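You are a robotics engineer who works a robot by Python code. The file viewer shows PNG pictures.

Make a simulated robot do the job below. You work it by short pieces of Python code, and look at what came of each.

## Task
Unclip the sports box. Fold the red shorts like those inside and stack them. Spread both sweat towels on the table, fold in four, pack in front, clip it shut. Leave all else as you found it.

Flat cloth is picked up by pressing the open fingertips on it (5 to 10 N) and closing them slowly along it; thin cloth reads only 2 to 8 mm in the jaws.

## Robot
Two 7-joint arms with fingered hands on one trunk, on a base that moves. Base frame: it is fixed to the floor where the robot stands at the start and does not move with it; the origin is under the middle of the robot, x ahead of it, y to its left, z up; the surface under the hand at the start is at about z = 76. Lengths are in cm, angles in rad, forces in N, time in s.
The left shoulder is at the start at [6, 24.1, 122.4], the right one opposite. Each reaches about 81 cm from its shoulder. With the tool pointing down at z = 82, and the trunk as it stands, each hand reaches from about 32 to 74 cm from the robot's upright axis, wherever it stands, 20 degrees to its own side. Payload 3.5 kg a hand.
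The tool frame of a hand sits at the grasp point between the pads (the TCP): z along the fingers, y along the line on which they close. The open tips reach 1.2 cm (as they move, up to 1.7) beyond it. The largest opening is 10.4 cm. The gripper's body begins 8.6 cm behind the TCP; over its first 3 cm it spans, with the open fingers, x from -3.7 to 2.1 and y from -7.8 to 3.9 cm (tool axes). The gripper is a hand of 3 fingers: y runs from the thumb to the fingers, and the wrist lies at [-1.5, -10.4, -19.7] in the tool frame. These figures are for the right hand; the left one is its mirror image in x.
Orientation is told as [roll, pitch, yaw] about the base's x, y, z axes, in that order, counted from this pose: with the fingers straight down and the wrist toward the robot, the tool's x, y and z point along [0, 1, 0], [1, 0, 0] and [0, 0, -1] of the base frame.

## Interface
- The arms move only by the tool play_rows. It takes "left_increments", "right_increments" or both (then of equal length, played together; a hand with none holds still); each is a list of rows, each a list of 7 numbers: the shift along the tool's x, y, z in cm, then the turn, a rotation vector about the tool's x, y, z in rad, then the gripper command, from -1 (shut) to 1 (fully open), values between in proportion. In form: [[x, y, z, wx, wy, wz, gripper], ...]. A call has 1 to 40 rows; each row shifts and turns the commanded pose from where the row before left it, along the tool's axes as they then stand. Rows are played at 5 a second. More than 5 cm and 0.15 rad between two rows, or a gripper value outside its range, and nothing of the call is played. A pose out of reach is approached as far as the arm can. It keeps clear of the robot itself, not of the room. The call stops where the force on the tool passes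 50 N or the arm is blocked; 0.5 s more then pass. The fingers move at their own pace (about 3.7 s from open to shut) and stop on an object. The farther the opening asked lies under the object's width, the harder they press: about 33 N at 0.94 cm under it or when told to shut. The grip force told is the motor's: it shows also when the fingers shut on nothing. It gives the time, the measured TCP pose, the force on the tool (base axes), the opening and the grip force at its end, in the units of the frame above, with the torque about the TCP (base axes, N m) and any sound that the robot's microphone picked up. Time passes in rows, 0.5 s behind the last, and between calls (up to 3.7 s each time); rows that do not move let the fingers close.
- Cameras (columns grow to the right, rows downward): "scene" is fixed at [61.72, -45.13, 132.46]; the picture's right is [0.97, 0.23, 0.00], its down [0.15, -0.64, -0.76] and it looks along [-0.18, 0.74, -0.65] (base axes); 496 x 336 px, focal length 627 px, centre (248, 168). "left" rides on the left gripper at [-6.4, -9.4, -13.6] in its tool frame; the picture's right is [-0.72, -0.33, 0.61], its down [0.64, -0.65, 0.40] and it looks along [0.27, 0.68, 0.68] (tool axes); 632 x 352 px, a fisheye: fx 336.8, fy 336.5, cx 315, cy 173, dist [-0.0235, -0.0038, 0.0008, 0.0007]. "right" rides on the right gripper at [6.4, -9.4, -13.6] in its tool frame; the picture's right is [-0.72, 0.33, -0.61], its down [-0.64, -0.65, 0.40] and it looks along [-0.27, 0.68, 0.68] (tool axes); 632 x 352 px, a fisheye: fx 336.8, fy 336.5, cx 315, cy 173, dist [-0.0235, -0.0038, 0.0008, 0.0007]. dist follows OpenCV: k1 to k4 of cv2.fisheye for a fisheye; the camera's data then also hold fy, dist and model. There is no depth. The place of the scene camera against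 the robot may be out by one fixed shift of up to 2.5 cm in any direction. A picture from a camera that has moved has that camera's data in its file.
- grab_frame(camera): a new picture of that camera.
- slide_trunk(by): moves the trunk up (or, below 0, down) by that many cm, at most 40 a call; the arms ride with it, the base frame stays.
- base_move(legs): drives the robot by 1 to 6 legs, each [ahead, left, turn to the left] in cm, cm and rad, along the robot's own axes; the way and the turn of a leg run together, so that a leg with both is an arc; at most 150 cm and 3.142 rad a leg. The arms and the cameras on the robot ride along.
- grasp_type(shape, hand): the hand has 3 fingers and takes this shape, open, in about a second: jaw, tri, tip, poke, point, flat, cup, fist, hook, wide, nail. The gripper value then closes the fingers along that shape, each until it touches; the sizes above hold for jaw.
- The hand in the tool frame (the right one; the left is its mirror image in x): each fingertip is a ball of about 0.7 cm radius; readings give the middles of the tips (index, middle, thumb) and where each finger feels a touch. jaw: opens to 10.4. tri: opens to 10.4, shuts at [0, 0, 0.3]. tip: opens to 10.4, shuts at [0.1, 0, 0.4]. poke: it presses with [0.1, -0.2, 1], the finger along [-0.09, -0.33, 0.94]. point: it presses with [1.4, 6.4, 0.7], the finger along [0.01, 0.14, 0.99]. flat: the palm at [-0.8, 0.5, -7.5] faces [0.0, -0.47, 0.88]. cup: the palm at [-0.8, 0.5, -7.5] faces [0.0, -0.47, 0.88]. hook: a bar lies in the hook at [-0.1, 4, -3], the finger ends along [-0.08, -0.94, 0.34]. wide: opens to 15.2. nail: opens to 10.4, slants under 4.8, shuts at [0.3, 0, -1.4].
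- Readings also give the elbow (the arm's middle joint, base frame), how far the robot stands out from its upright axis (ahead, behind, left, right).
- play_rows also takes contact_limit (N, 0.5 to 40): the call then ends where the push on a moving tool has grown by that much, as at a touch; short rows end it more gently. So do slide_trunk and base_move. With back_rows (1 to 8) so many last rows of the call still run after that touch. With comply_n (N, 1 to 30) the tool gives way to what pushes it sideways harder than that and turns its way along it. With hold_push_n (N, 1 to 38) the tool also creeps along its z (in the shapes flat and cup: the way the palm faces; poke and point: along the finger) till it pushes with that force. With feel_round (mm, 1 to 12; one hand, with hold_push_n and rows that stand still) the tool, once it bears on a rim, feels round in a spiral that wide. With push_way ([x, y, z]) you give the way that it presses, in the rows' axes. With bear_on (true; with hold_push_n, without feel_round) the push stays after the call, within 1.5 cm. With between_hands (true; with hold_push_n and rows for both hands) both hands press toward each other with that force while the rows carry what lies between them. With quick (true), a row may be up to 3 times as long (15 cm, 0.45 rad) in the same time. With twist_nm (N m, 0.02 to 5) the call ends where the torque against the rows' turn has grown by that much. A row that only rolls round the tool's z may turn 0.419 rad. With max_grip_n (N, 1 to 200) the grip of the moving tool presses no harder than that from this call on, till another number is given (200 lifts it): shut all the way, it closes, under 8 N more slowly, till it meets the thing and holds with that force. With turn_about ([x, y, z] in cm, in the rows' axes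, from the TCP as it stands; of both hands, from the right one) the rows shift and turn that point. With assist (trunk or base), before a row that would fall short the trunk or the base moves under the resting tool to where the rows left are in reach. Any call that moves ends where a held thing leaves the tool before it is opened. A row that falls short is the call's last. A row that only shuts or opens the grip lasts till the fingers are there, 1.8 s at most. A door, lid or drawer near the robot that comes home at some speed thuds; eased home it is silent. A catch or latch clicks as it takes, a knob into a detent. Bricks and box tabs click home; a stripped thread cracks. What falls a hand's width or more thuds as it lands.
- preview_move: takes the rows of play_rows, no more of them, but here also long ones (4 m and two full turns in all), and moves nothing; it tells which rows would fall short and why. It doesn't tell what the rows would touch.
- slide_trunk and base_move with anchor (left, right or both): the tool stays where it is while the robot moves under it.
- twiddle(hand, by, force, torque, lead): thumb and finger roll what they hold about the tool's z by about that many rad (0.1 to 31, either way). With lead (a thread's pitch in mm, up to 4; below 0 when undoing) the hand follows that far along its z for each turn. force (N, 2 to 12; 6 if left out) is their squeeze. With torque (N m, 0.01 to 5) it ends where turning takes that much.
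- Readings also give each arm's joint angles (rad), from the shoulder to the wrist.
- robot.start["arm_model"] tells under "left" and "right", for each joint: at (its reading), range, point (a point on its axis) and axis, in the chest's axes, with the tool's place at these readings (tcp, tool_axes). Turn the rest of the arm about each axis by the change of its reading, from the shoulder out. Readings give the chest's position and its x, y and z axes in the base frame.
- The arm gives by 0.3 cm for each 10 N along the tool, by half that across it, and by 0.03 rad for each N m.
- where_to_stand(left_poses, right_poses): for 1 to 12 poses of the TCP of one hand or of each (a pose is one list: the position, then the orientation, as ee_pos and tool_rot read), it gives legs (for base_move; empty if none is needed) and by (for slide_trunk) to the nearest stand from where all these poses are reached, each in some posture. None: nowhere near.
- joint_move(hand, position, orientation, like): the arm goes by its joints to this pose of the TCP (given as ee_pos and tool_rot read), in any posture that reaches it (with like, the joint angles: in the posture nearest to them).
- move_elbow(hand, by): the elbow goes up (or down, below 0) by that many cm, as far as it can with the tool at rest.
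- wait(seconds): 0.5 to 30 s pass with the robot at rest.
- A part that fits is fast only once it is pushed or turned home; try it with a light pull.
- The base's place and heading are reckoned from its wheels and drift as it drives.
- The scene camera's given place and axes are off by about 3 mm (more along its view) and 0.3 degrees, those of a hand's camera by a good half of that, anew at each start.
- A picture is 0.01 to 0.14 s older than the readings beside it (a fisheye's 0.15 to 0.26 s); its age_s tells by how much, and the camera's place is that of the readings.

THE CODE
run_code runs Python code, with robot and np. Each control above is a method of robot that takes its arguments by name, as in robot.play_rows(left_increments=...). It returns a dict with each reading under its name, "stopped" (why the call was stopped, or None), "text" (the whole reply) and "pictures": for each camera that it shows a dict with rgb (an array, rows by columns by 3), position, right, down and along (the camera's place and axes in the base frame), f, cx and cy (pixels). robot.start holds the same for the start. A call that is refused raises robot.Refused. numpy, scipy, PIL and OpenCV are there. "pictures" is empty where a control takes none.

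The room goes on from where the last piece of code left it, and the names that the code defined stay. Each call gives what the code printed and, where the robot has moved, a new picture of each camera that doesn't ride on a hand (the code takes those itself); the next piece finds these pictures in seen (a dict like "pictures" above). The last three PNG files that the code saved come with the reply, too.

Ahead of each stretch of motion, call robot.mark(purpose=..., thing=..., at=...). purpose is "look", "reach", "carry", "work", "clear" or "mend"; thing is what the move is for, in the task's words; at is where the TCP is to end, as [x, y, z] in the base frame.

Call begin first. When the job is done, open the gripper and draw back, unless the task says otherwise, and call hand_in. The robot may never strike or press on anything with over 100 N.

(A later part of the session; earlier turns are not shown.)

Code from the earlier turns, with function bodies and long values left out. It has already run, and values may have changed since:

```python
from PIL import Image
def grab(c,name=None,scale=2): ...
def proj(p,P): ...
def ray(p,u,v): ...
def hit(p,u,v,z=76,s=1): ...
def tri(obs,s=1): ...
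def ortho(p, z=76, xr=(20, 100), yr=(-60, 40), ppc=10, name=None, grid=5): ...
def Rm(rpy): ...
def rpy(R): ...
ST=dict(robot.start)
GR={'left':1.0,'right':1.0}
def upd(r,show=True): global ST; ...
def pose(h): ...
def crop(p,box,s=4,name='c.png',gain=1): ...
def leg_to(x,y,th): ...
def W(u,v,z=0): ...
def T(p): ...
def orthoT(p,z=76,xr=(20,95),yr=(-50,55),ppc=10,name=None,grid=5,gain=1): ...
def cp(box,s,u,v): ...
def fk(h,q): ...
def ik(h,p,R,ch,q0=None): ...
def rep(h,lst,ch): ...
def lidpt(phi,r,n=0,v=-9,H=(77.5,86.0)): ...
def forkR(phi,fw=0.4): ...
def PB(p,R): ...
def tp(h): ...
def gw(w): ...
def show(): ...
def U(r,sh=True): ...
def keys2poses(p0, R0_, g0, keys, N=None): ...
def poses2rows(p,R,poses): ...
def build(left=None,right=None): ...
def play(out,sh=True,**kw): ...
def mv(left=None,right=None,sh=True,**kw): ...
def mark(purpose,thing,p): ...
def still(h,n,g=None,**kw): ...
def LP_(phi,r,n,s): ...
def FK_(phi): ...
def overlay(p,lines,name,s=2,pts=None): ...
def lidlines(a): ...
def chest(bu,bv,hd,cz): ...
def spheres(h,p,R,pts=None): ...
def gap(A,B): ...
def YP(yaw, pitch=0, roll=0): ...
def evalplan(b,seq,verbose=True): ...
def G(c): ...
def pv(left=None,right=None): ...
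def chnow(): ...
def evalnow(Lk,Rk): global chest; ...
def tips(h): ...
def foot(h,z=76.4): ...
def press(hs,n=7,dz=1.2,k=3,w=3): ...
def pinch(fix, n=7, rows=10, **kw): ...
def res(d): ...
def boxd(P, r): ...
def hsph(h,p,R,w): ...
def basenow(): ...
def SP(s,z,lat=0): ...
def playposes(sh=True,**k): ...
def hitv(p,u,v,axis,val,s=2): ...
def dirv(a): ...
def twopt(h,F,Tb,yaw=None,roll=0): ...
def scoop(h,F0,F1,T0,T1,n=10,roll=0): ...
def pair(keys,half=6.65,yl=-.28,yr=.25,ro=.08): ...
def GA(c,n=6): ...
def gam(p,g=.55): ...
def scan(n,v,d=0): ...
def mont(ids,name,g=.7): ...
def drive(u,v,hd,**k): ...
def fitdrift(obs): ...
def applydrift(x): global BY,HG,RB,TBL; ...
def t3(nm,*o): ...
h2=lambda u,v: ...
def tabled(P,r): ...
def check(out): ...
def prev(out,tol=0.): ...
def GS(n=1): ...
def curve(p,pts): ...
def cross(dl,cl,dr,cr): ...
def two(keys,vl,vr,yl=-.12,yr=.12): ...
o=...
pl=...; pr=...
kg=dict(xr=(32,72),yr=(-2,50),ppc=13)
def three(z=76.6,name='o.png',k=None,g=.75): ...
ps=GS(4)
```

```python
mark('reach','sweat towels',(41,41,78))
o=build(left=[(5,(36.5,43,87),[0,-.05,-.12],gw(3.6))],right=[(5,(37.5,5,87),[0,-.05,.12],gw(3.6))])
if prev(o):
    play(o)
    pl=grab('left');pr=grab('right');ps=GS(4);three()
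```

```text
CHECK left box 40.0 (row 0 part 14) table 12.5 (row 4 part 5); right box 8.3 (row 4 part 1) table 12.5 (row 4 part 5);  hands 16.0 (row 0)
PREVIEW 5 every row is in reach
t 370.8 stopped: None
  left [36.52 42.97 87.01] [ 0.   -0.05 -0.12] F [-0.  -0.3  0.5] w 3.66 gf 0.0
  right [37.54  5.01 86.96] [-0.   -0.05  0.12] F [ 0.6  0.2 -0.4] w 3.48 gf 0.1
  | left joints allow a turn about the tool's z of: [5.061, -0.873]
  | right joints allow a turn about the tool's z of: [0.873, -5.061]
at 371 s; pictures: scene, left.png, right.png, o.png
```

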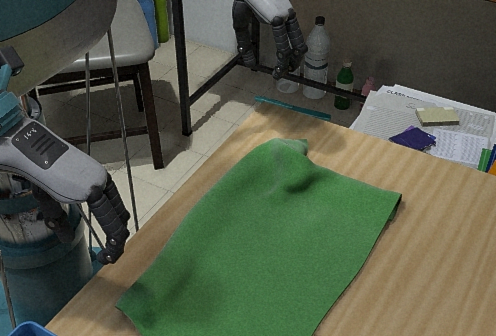

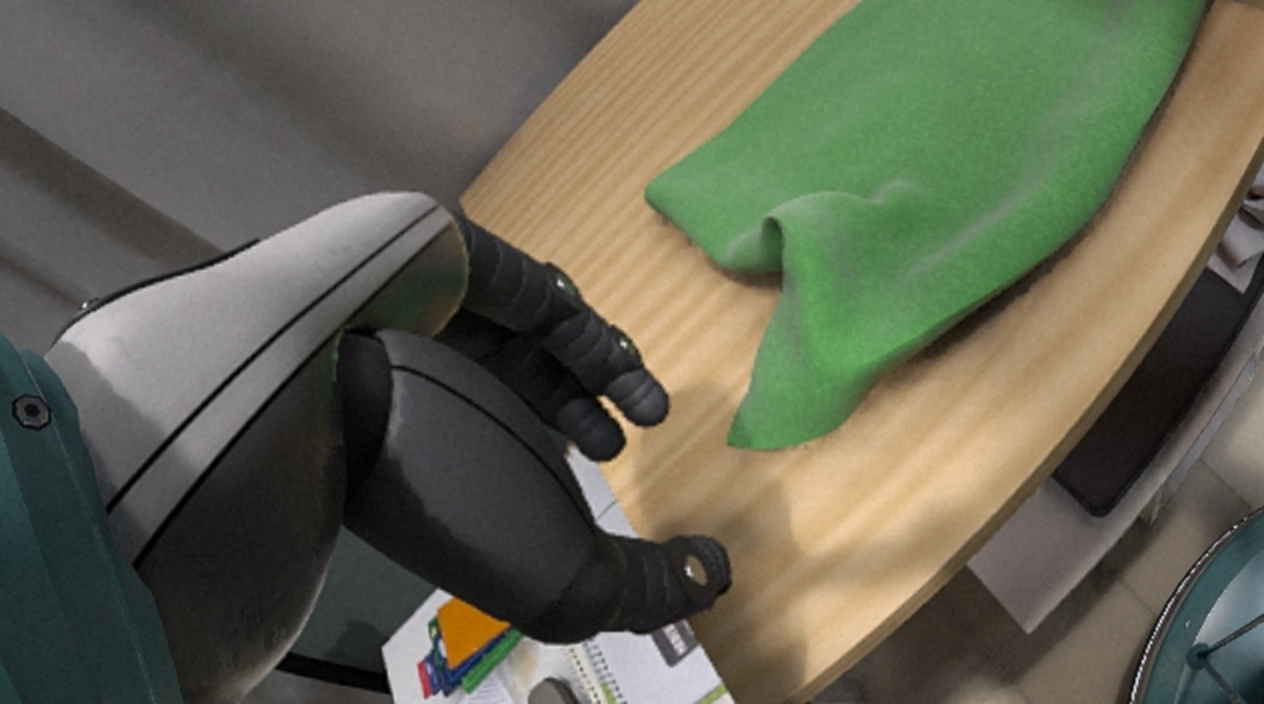

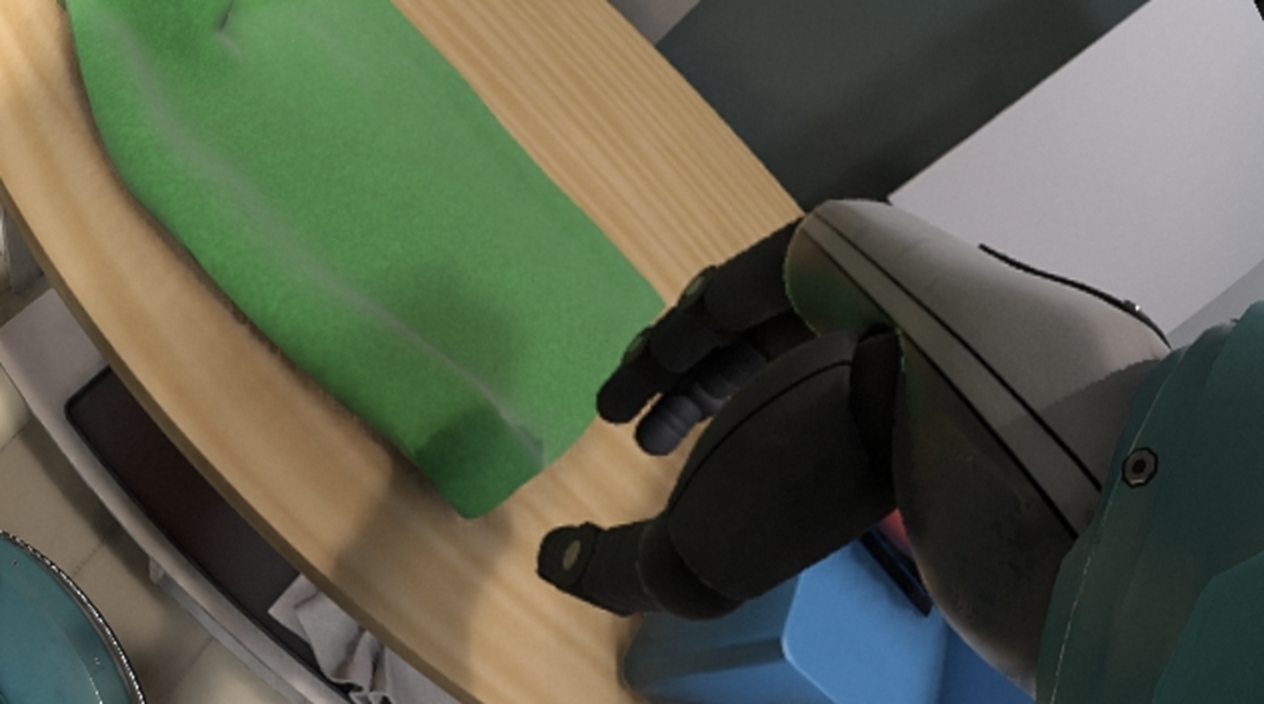

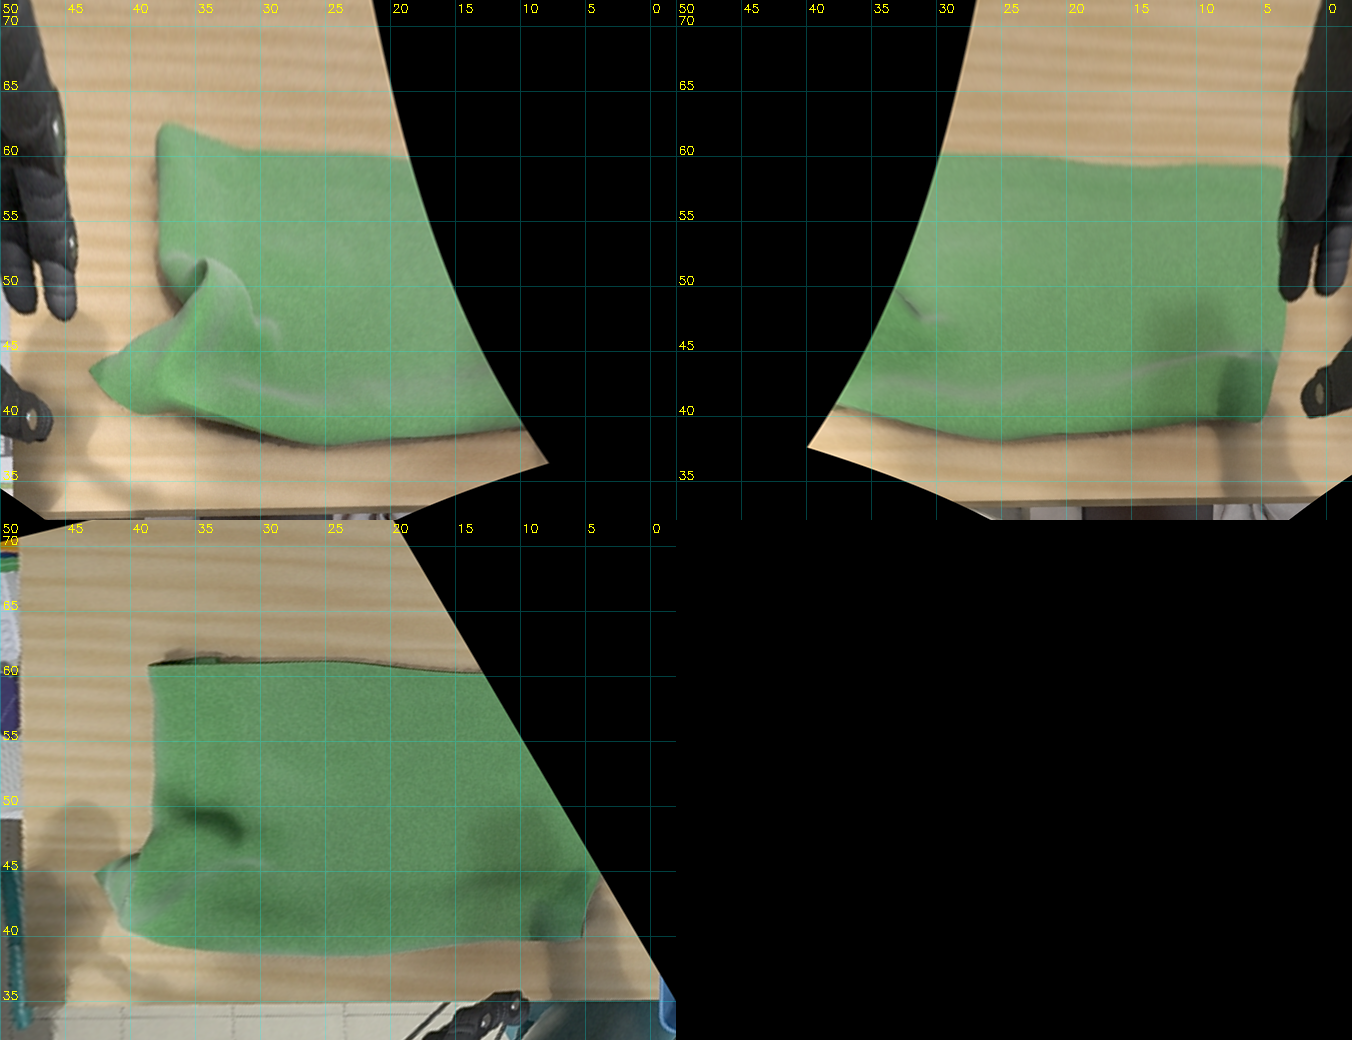

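```python
mark('work','sweat towels',(49.5,47,77.4))
o=build(left=[(4,(46.5,32,84),[0,0,-.12],gw(1.4)),(7,(49.7,28.5,78.4),[0,0,-.12],gw(1.4))],right=[(4,(46.5,7.5,84),[0,0,.12],gw(1.4)),(7,(49.3,8,78.4),[0,0,.12],gw(1.4))])
def slide(d,hs=('left','right'),n=6,sp=1.8,**k):
    # press-drag by the table-frame vector d (eased)
    d=np.array([*d,0.]);N=int(np.ceil(np.linalg.norm(d)/sp))+1;s=np.diff((1-np.cos(np.linspace(0,np.pi,N+1)))/2*.5+np.linspace(0,.5,N+1))
    return play({h:[[*map(float,tp(h)[1].T@d*a),0,0,0,GR[h]] for a in s] for h in hs},hold_push_n=n,**k)
if prev(o):
    play(o,False);press(('left','right'),6,dz=.9)
    slide((0,18.3))
    pl=grab('left');pr=grab('right');ps=GS(3);crop(gam(ps,.7),(0,0,496,336),2,'scene.png')
```

```text
CHECK left box 26.7 (row 6 part 14) table 4.1 (row 6 part 5); right box 9.1 (row 6 part 10) table 4.1 (row 6 part 5);  hands 5.6 (row 6)
PREVIEW 7 every row is in reach
  | left joints allow a turn about the tool's z of: [2.269, -0.698]
  | right joints allow a turn about the tool's z of: [0.698, -2.618]
t 374.4 stopped: None
  left [49.76 28.47 77.44] [-0.   -0.   -0.12] F [-1.1  0.1  8.1] w 1.18 gf 0.0
  right [49.28  7.97 77.42] [-0.   -0.    0.11] F [ 0.2 -0.3  6.1] w 1.48 gf 0.1
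  | left_mean force: [-0.75, 0.45, 8.73]
  | right_mean force: [-0.02, -0.51, 7.58]
  | left joints allow a turn about the tool's z of: [2.269, -0.698]
  | right joints allow a turn about the tool's z of: [0.698, -2.443]
t 377.2 stopped: stopped in row 12 (right hand): the arm was blocked (upper arm on the robot's body); the commanded pose is now the measured one
  left [49.81 44.66 77.57] [-0.   -0.01 -0.12] F [ 0.1 -0.1  1.5] w 1.18 gf 0.1
  right [49.42 24.15 77.49] [-0.01 -0.    0.11] F [-0.   0.1  2. ] w 1.37 gf 0.2
  | left joints allow a turn about the tool's z of: [2.618, -2.967]
  | right joints allow a turn about the tool's z of: [0.0, -1.92]
  | the right upper arm leant on something, up to 37 N
  | hardest press of base, trunk or arm so far: 36 N
  | stops so far: 1
  | stopped in row 12 (right hand): the arm was blocked (upper arm on the robot's body); the commanded pose is now the measured one
at 377 s; hardest press of base, trunk or arm so far: 36 N; pictures: scene, left.png, right.png, scene.png
```

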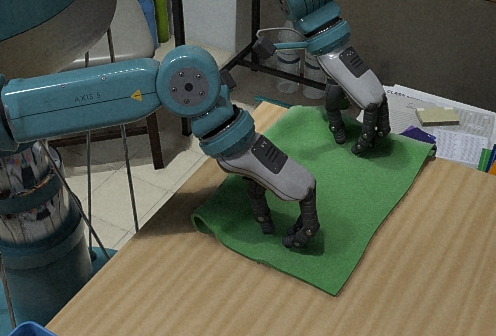

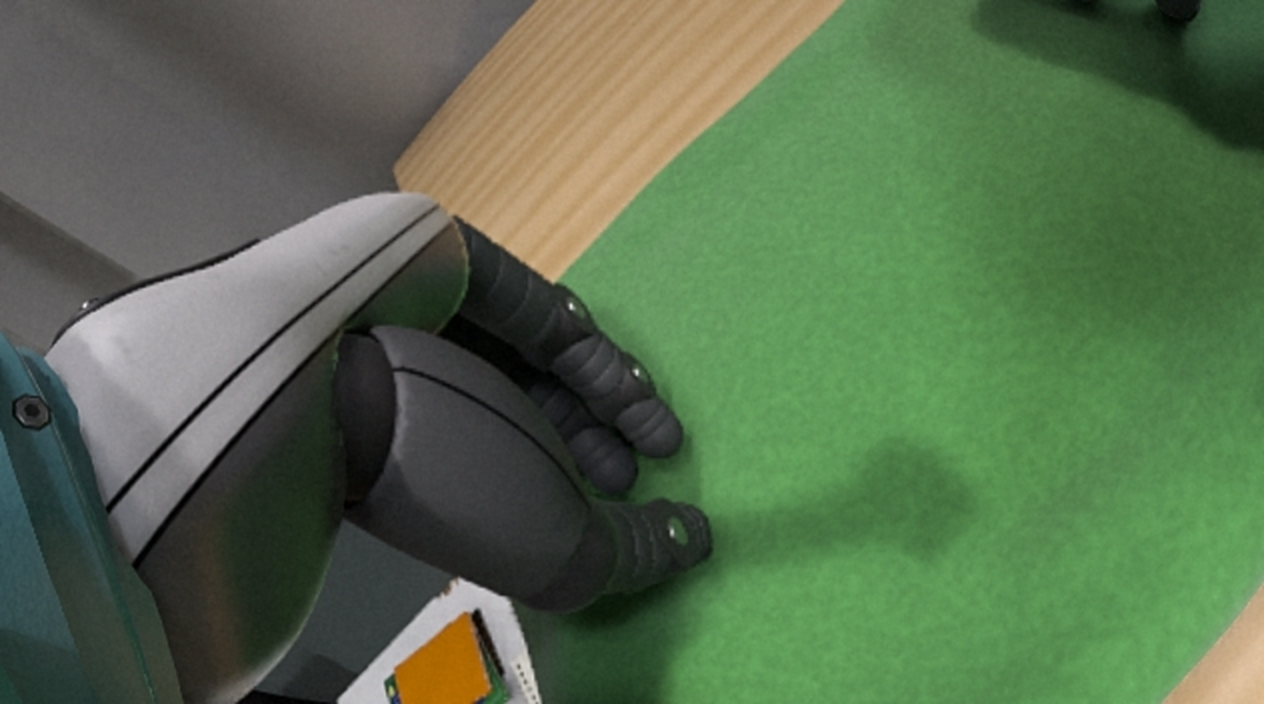

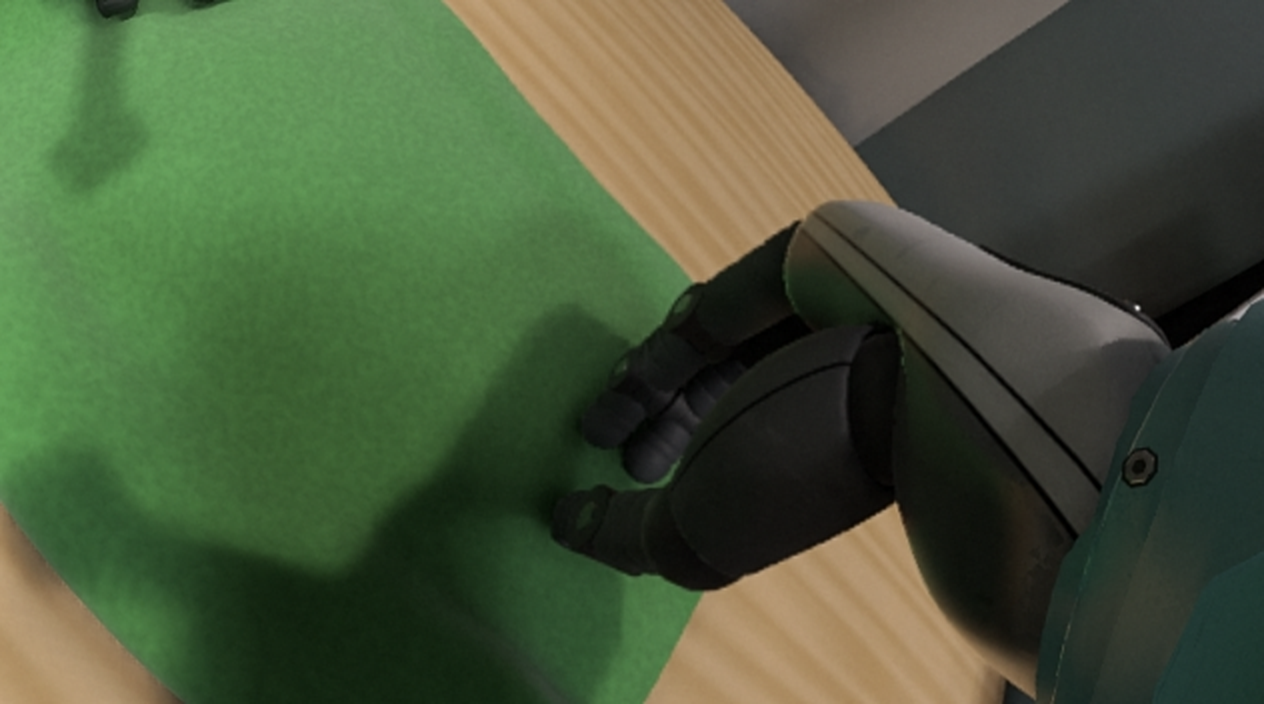

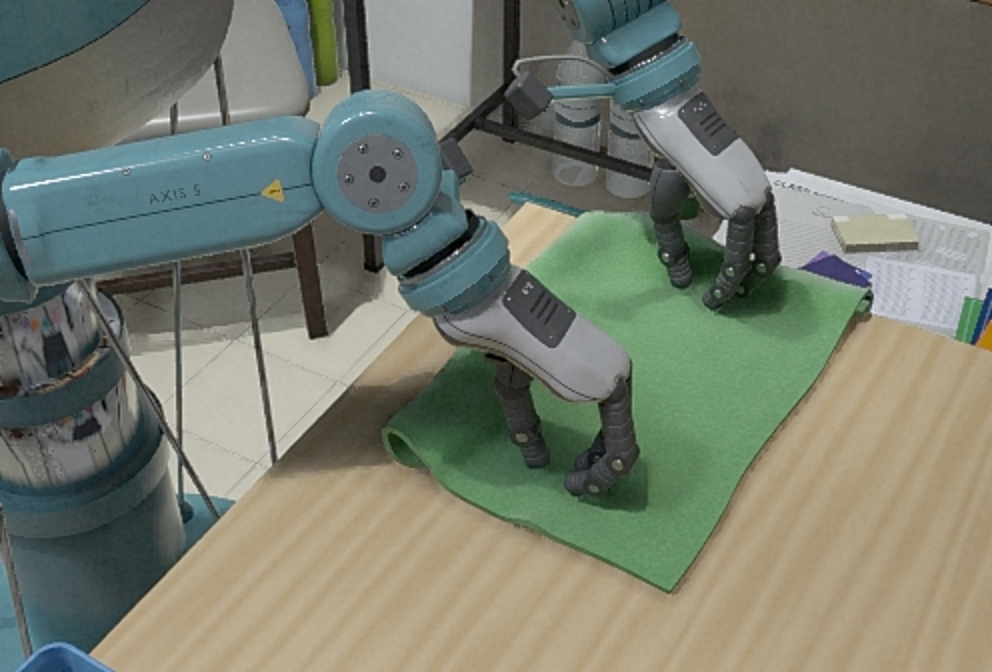

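```python
ps=GS(6)
crop(gam(ps,.7),(180,190,350,305),7,'c1.png');crop(gam(ps,.7),(360,110,470,190),8,'c2.png')
print(T(ST['right_elbow']),T(ST['left_elbow']),ST['right_joint angles'],chnow()[0])
for q in [(383,435),(415,465),(505,518),(540,530),(670,592),(868,290),(860,312)]: print(q,T(hit(ps,*q,76.4,2)).round(1))
Image.fromarray(orthoT(gam(ps,.75),76.5,(32,72),(10,60),20)).save('o.png')
```

```text
[17.21513736  4.19154453 96.4       ] [15.52729209 61.72319823 99.8       ] [0.314, -0.147, -0.653, 1.438, -0.342, -1.154, 0.607] [  6.47824342  22.13173428 125.02      ]
(383, 435) [39.3 21.1 76.4]
(415, 465) [42.4 19.9 76.4]
(505, 518) [49.4 19.  76.4]
(540, 530) [51.7 19.3 76.4]
(670, 592) [60.1 19.  76.4]
(868, 290) [61.2 51.1 76.4]
(860, 312) [61.5 48.4 76.4]
at 377 s; hardest press of base, trunk or arm so far: 36 N; pictures: c1.png, c2.png, o.png
```

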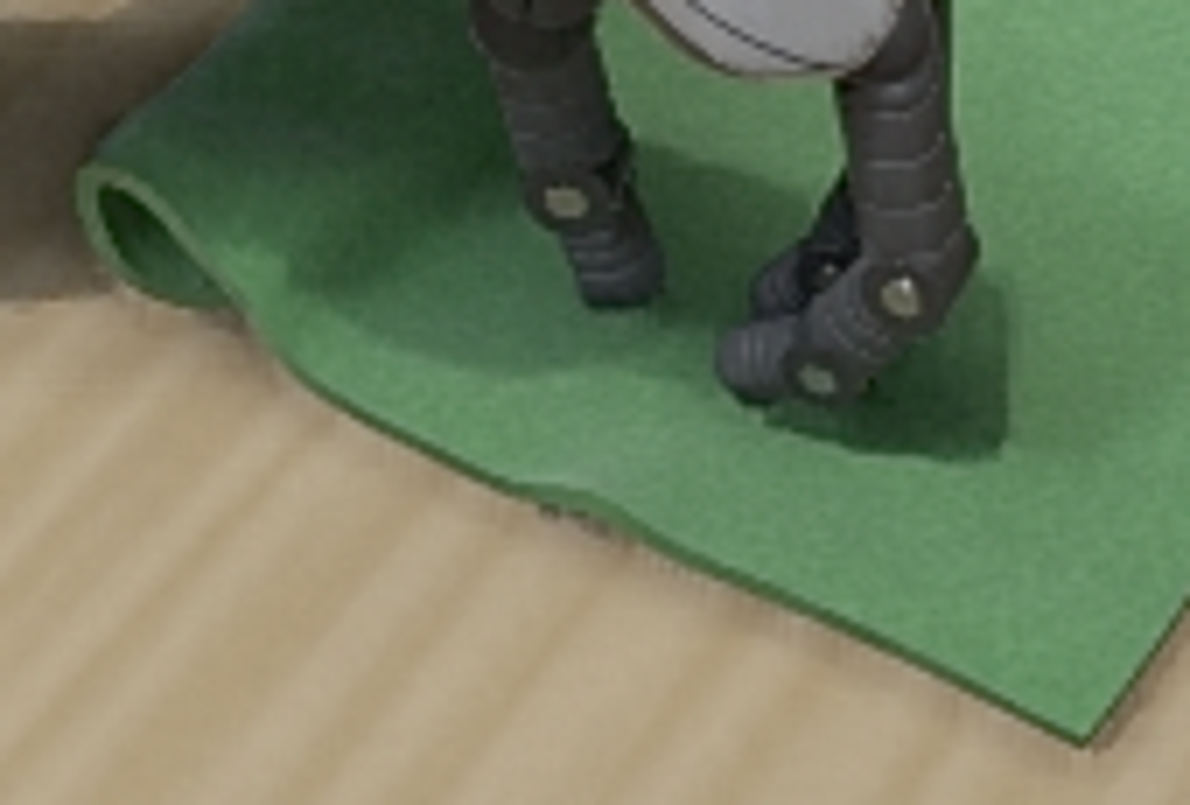

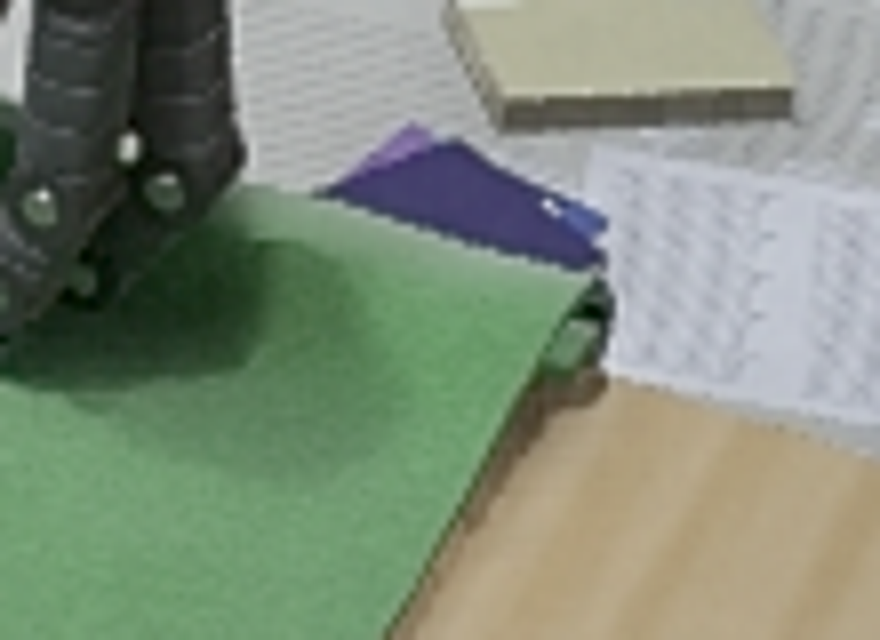

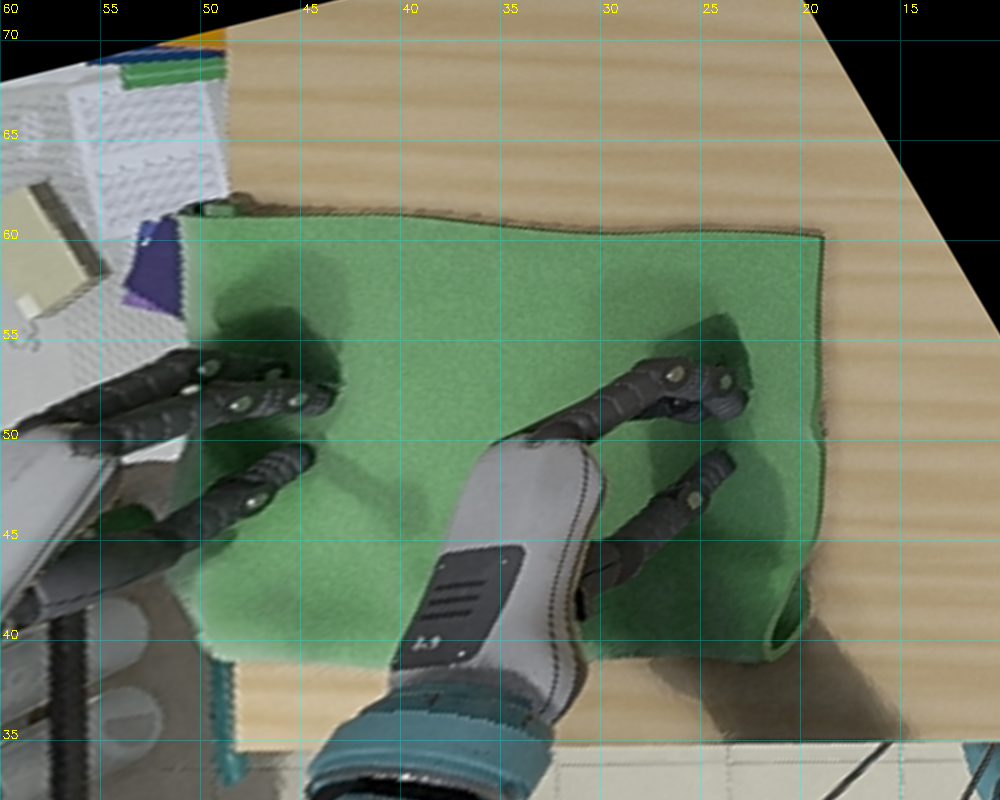

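```python
U(robot.move_elbow(hand='right',by=7));print(T(ST['right_elbow']),ST['right_joint angles'])
a=tp('left')[0];b=tp('right')[0];dz=np.array([0,0,-.22])
def both(keys,a,b,g=None): return dict(left=[(t,a+np.array(d),None,g) for t,d in keys],right=[(t,b+np.array(d),None,g) for t,d in keys])
o=build(**both([(1,dz),(4,dz+[0,2.6,0])],a,b))
if prev(o):
    play(o)
    ps=GS(3);crop(gam(ps,.7),(0,0,496,336),2,'scene.png');print(T(ST['right_elbow']))
```

```text
t 379.0 stopped: None
  left [49.81 44.67 77.52] [-0.   -0.01 -0.12] F [-0.4  0.1  2.2] w 1.41 gf 0.0
  right [49.35 24.2  77.45] [-0.   -0.    0.12] F [0.9 0.9 2.1] w 1.04 gf 1.1
  | the right upper arm leant on something, up to 22 N
  | hardest press of base, trunk or arm so far: 36 N
  | stops so far: 1
[ 29.18482047  -3.9819912  102.8       ] [0.838, 0.164, -1.445, 1.436, 0.133, -1.223, 1.314]
CHECK left box 42.4 (row 0 part 14) table 2.9 (row 0 part 5); right box 23.6 (row 0 part 13) table 2.9 (row 0 part 5);  hands 5.6 (row 0)
PREVIEW 4 every row is in reach
t 380.4 stopped: None
  left [49.89 47.17 77.46] [-0.   -0.01 -0.12] F [-0.4 -1.3  4.7] w 1.37 gf 0.1
  right [49.42 26.69 77.4 ] [-0.   -0.    0.11] F [ 0.4 -1.5  4.3] w 0.96 gf 0.9
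  | left joints allow a turn about the tool's z of: [2.443, -2.967]
  | right joints allow a turn about the tool's z of: [0.873, -1.047]
  | hardest press of base, trunk or arm so far: 36 N
  | stops so far: 1
[ 29.59630244  -1.46590642 103.        ]
at 382 s; hardest press of base, trunk or arm so far: 36 N; pictures: scene, scene.png
```

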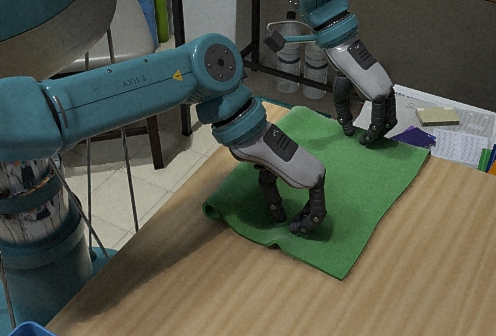

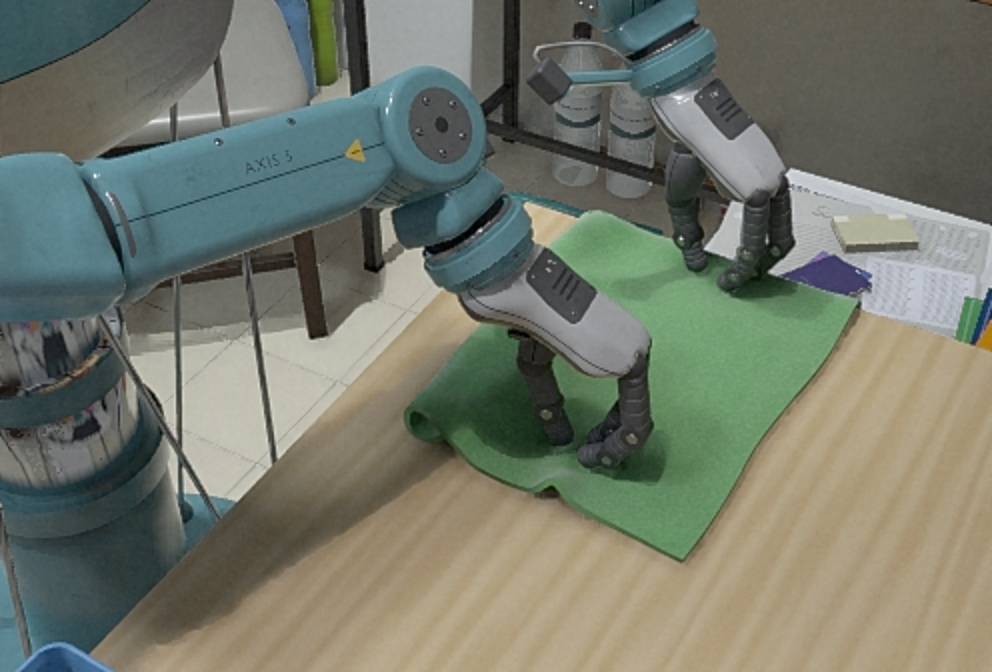

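```python
mark('work','sweat towels',(37.5,28.5,77.4))
a=tp('left')[0];b=tp('right')[0];dz=np.array([0,0,-.16])
o=build(**both([(5,dz+[0,-8.5,0]),(9,dz+[-4,-15.5,0]),(14,dz+[-12.3,-18.3,0])],a,b))
if prev(o):
    play(o)
    ps=GS(3);crop(gam(ps,.7),(0,0,496,336),2,'scene.png');print(T(ST['right_elbow']),T(ST['left_elbow']));pr=grab('right');pl=grab('left')
```

```text
CHECK left box 28.4 (row 11 part 14) table 2.9 (row 4 part 5); right box 9.6 (row 12 part 11) table 2.9 (row 4 part 5);  hands 5.6 (row 7)
PREVIEW 14 every row is in reach
t 385.4 stopped: None
  left [37.64 28.89 77.38] [-0.   -0.01 -0.12] F [ 2.1 -0.5  5.7] w 0.89 gf 0.3
  right [37.32  8.45 77.37] [-0.   -0.01  0.11] F [3.5 0.5 8.4] w 1.0 gf 0.5
  | left joints allow a turn about the tool's z of: [4.538, -0.698]
  | right joints allow a turn about the tool's z of: [1.396, -1.396]
  | hardest press of base, trunk or arm so far: 36 N
  | stops so far: 1
[ 20.99622938 -20.53967751 104.4       ] [ 9.12109254 52.97787907 95.3       ]
at 388 s; hardest press of base, trunk or arm so far: 36 N; pictures: scene, scene.png, right.png, left.png
```

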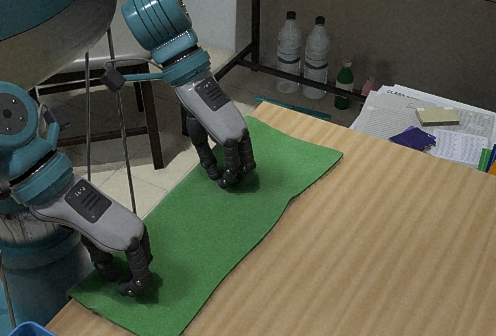

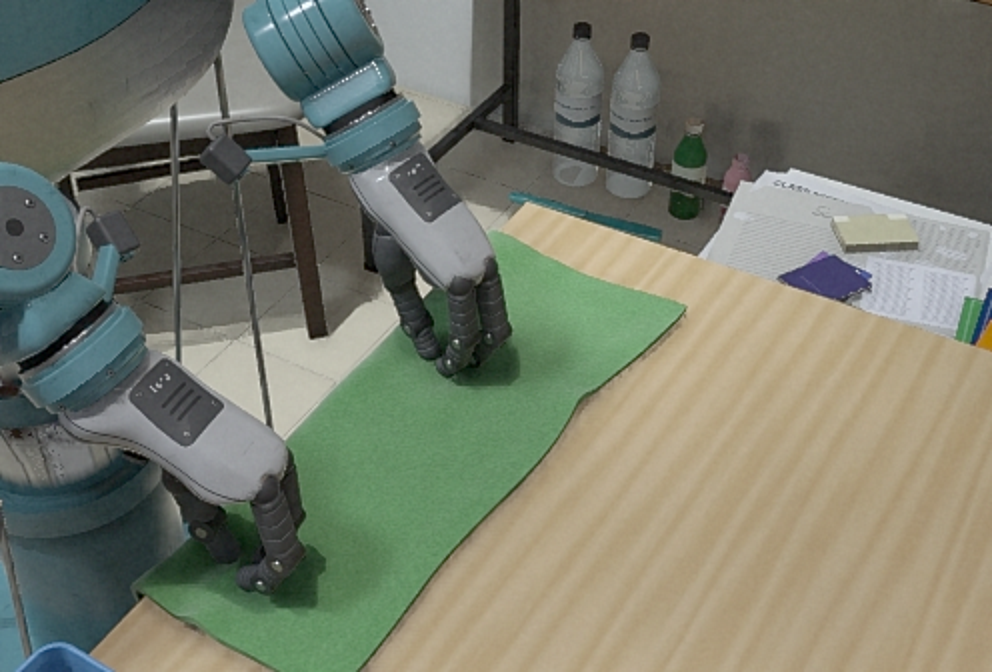

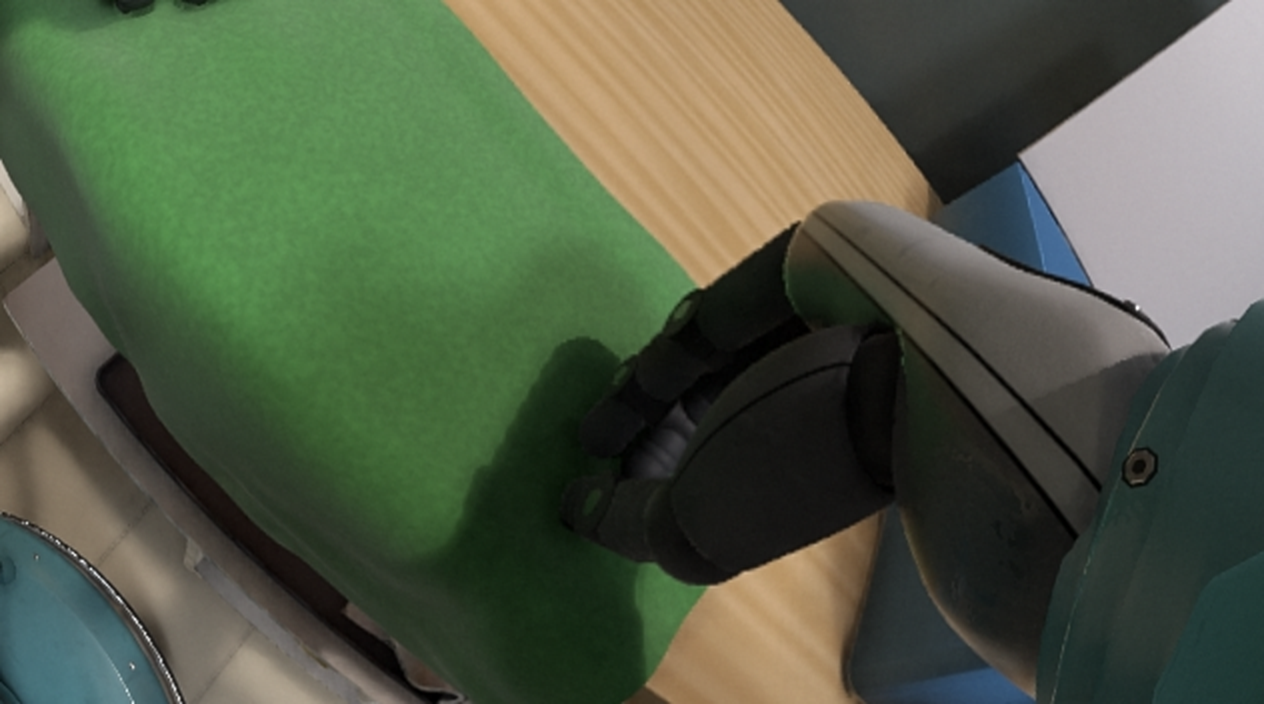

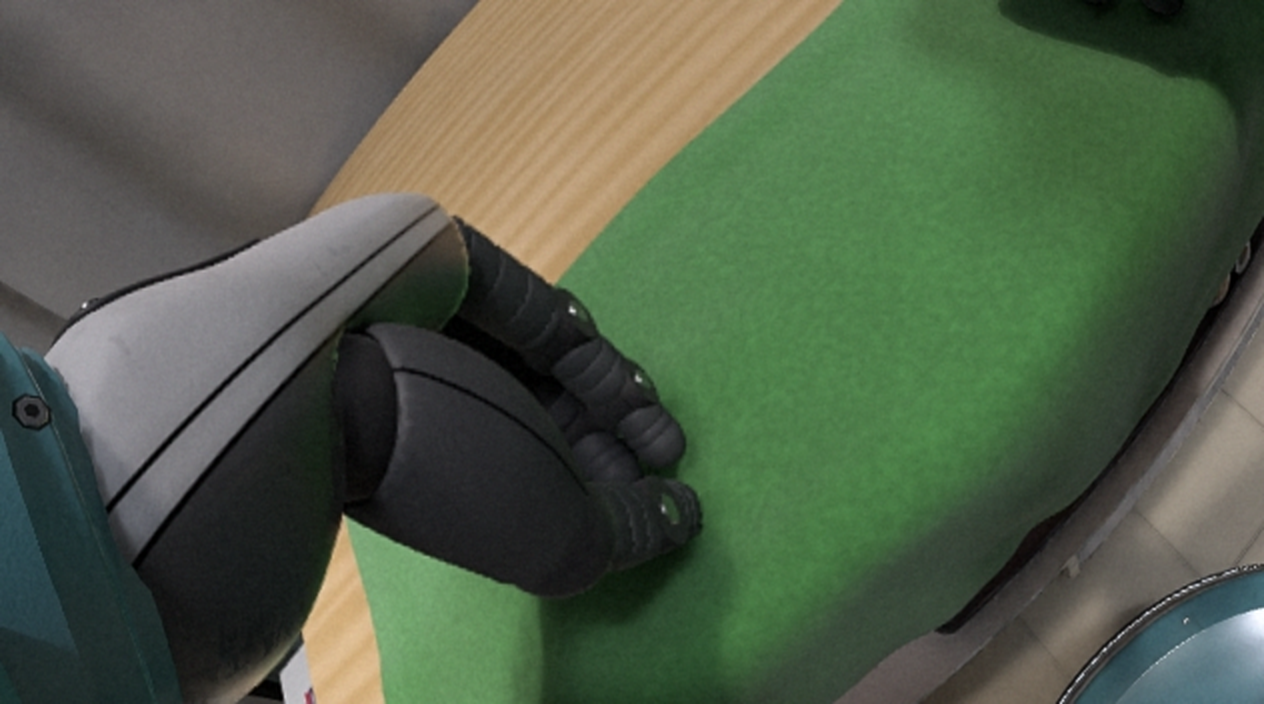

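```python
mark('work','sweat towels',(55,28.5,77.4))
a=tp('left')[0];b=tp('right')[0];dz=np.array([0,0,-.14])
k=both([(2,dz+[2,0,0]),(9,dz+[15.5,0,0]),(11,dz+[17.5,0,0])],a,b)
k['left']+=[(13,a+[17.5,0,3],None,gw(3.6)),(18,(56,39,90),[0,-.12,-.1],gw(3.6))];k['right']+=[(13,b+[17.5,0,3],None,gw(3.6)),(18,(56,5.5,90),[0,-.12,.1],gw(3.6))]
o=build(**k)
if prev(o):
    play(o)
    ps=GS(4);pr=grab('right');pl=grab('left');three()
```

```text
CHECK left box 26.9 (row 6 part 14) table 2.9 (row 1 part 5); right box 8.9 (row 4 part 12) table 2.9 (row 1 part 5);  hands 5.6 (row 0)
PREVIEW 18 every row is in reach
t 392.4 stopped: None
  left [55.88 39.07 89.64] [-0.   -0.12 -0.1 ] F [ 0.3 -0.7 -0.7] w 3.29 gf 0.1
  right [55.95  5.53 89.47] [-0.   -0.11  0.1 ] F [0.5 0.1 0. ] w 3.48 gf 0.1
  | left joints allow a turn about the tool's z of: [3.316, -1.92]
  | right joints allow a turn about the tool's z of: [2.443, -0.873]
  | hardest press of base, trunk or arm so far: 36 N
  | stops so far: 1
at 392 s; hardest press of base, trunk or arm so far: 36 N; pictures: scene, right.png, left.png, o.png
```

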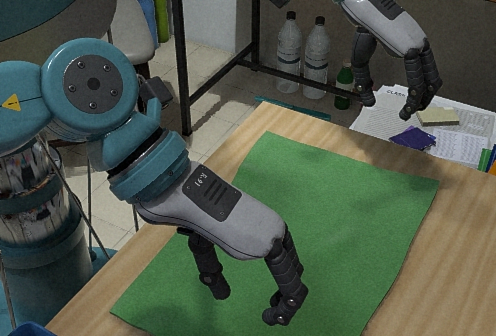

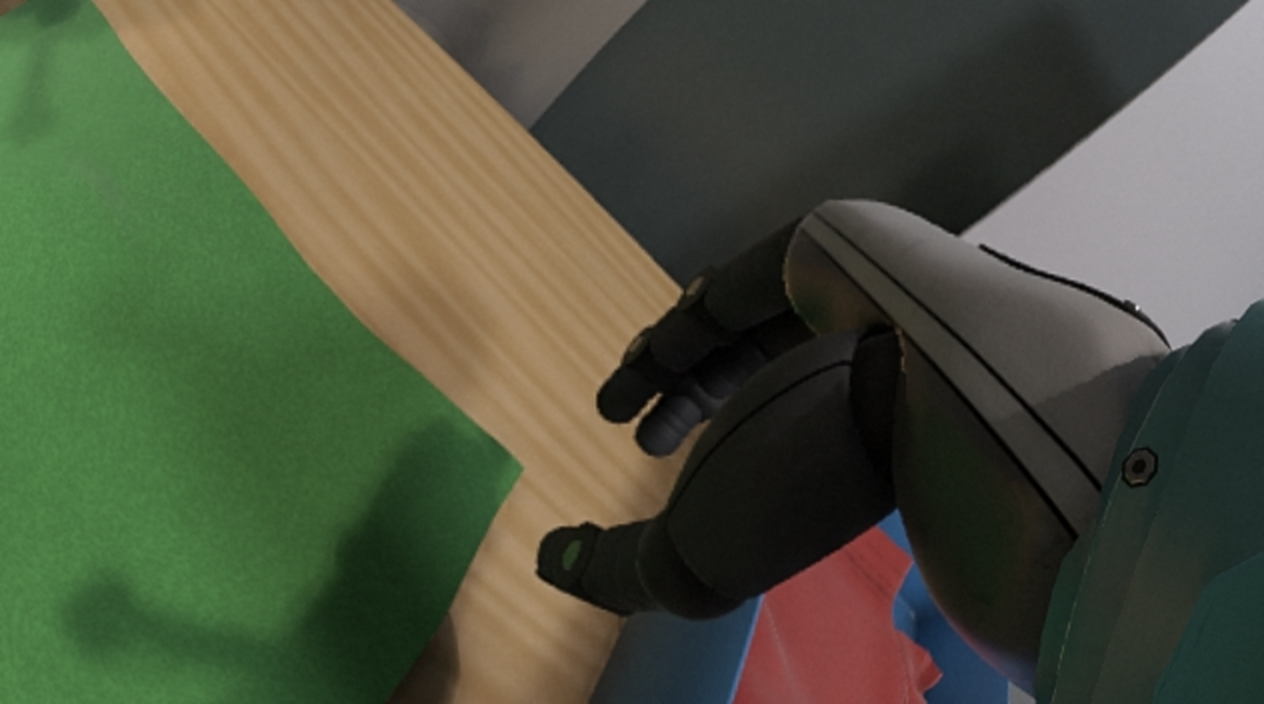

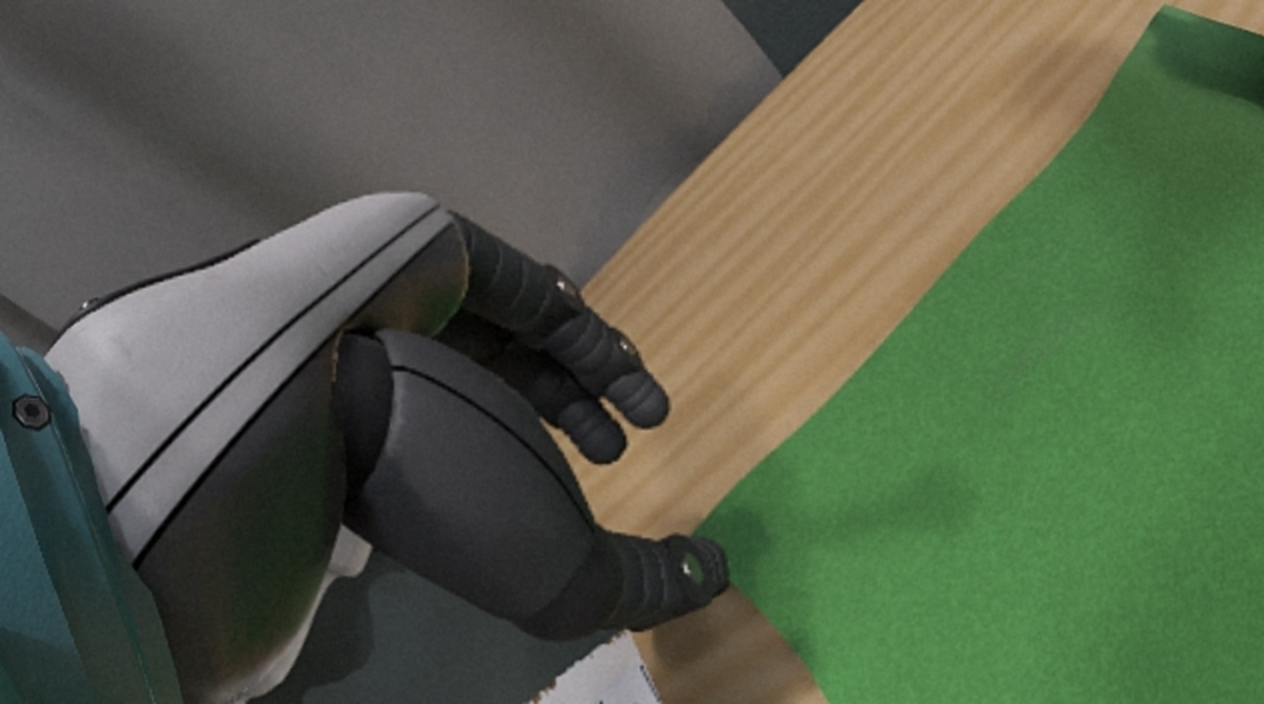

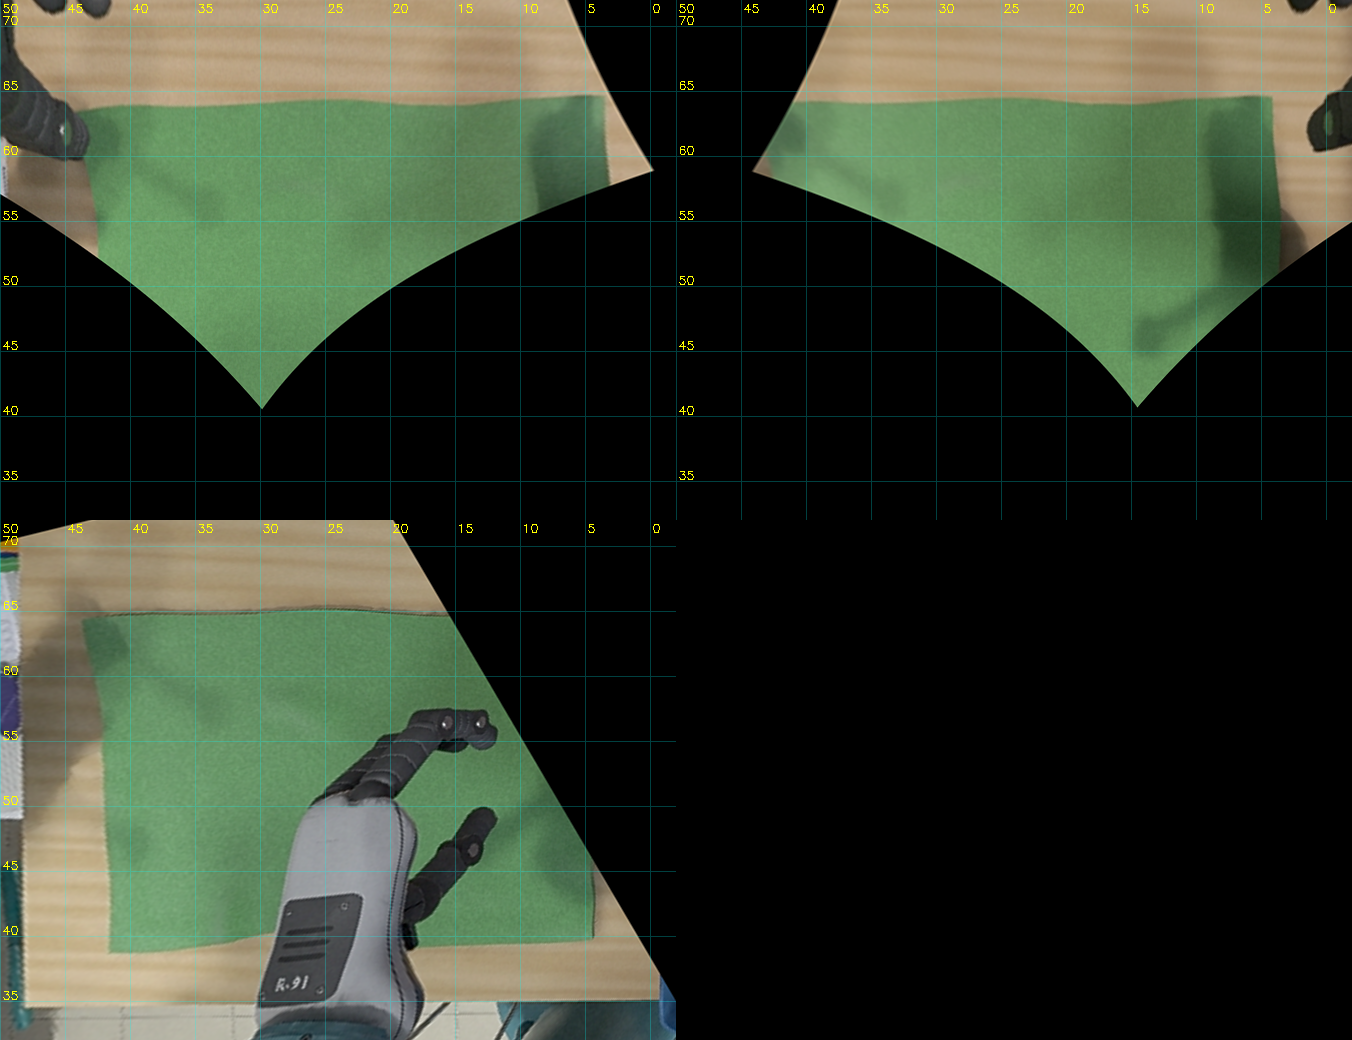

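```python
print('corners',[T(hit(ps,*q,76.5)).round(1)[:2] for q in [(267,132),(439,181),(110,311)]],T(hit(pr,523,467,76.5,2)).round(1),T(hit(pl,1165,5,76.5,2)).round(1),T(hit(pl,700,527,76.5,2)).round(1))
mark('reach','sweat towels',(61.4,40.7,77.5))
o=build(left=[(4,(60.5,40.5,82),[0,-.02,-.03],gw(3.5)),(7,(61.2,40.7,78.2),[0,0,-.03],gw(3.5))],right=[(4,(61,6.2,82),[0,-.02,.03],gw(3.5)),(7,(61.7,6.2,78.2),[0,0,.03],gw(3.5))])
if prev(o):
    play(o,False);press(('left','right'),6,dz=.7)
    pinch({'left':-1,'right':-1},n=6,rows=9,max_grip_n=12)
    ps=GS(3);pr=grab('right');pl=grab('left');crop(gam(ps,.7),(0,0,496,336),2,'scene.png')
```

```text
corners [array([39. , 41.4]), array([64.3, 43.7]), array([39.8,  4.5])] [64.6  4.2 76.5] [64.6  3.5 76.5] [63.4 43.6 76.5]
CHECK left box 37.9 (row 6 part 14) table 3.9 (row 6 part 5); right box 7.9 (row 6 part 10) table 3.9 (row 6 part 5);  hands 17.5 (row 3)
PREVIEW 7 every row is in reach
  | left joints allow a turn about the tool's z of: [1.222, -1.396]
  | right joints allow a turn about the tool's z of: [1.222, -0.524]
  | hardest press of base, trunk or arm so far: 36 N
  | stops so far: 1
t 395.9 stopped: None
  left [61.33 40.72 77.46] [ 0.01 -0.   -0.03] F [-0.4  1.1  5.3] w 3.66 gf 0.0
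  right [61.7   6.2  77.45] [ 0.   -0.01  0.03] F [-0.8  0.2  5.1] w 3.55 gf 0.2
  | left_mean force: [-0.32, 1.64, 7.62]
  | right_mean force: [-1.16, -0.1, 7.87]
  | left joints allow a turn about the tool's z of: [1.222, -1.222]
  | right joints allow a turn about the tool's z of: [1.222, -0.524]
  | hardest press of base, trunk or arm so far: 36 N
  | stops so far: 1
t 398.4 stopped: None
  left [59.91 40.7  77.37] [ 0.   -0.   -0.03] F [3.  0.1 6.3] w 1.18 gf 12.0
  right [60.31  6.21 77.32] [ 0.01 -0.    0.03] F [2.4 0.8 6.8] w 1.18 gf 11.8
  | left_mean force: [2.54, -1.28, 6.61]
  | right_mean force: [2.44, -0.11, 7.08]
  | left joints allow a turn about the tool's z of: [1.222, -1.396]
  | right joints allow a turn about the tool's z of: [1.222, -0.524]
  | hardest press of base, trunk or arm so far: 36 N
  | stops so far: 1
at 398 s; hardest press of base, trunk or arm so far: 36 N; pictures: scene, right.png, left.png, scene.png
```

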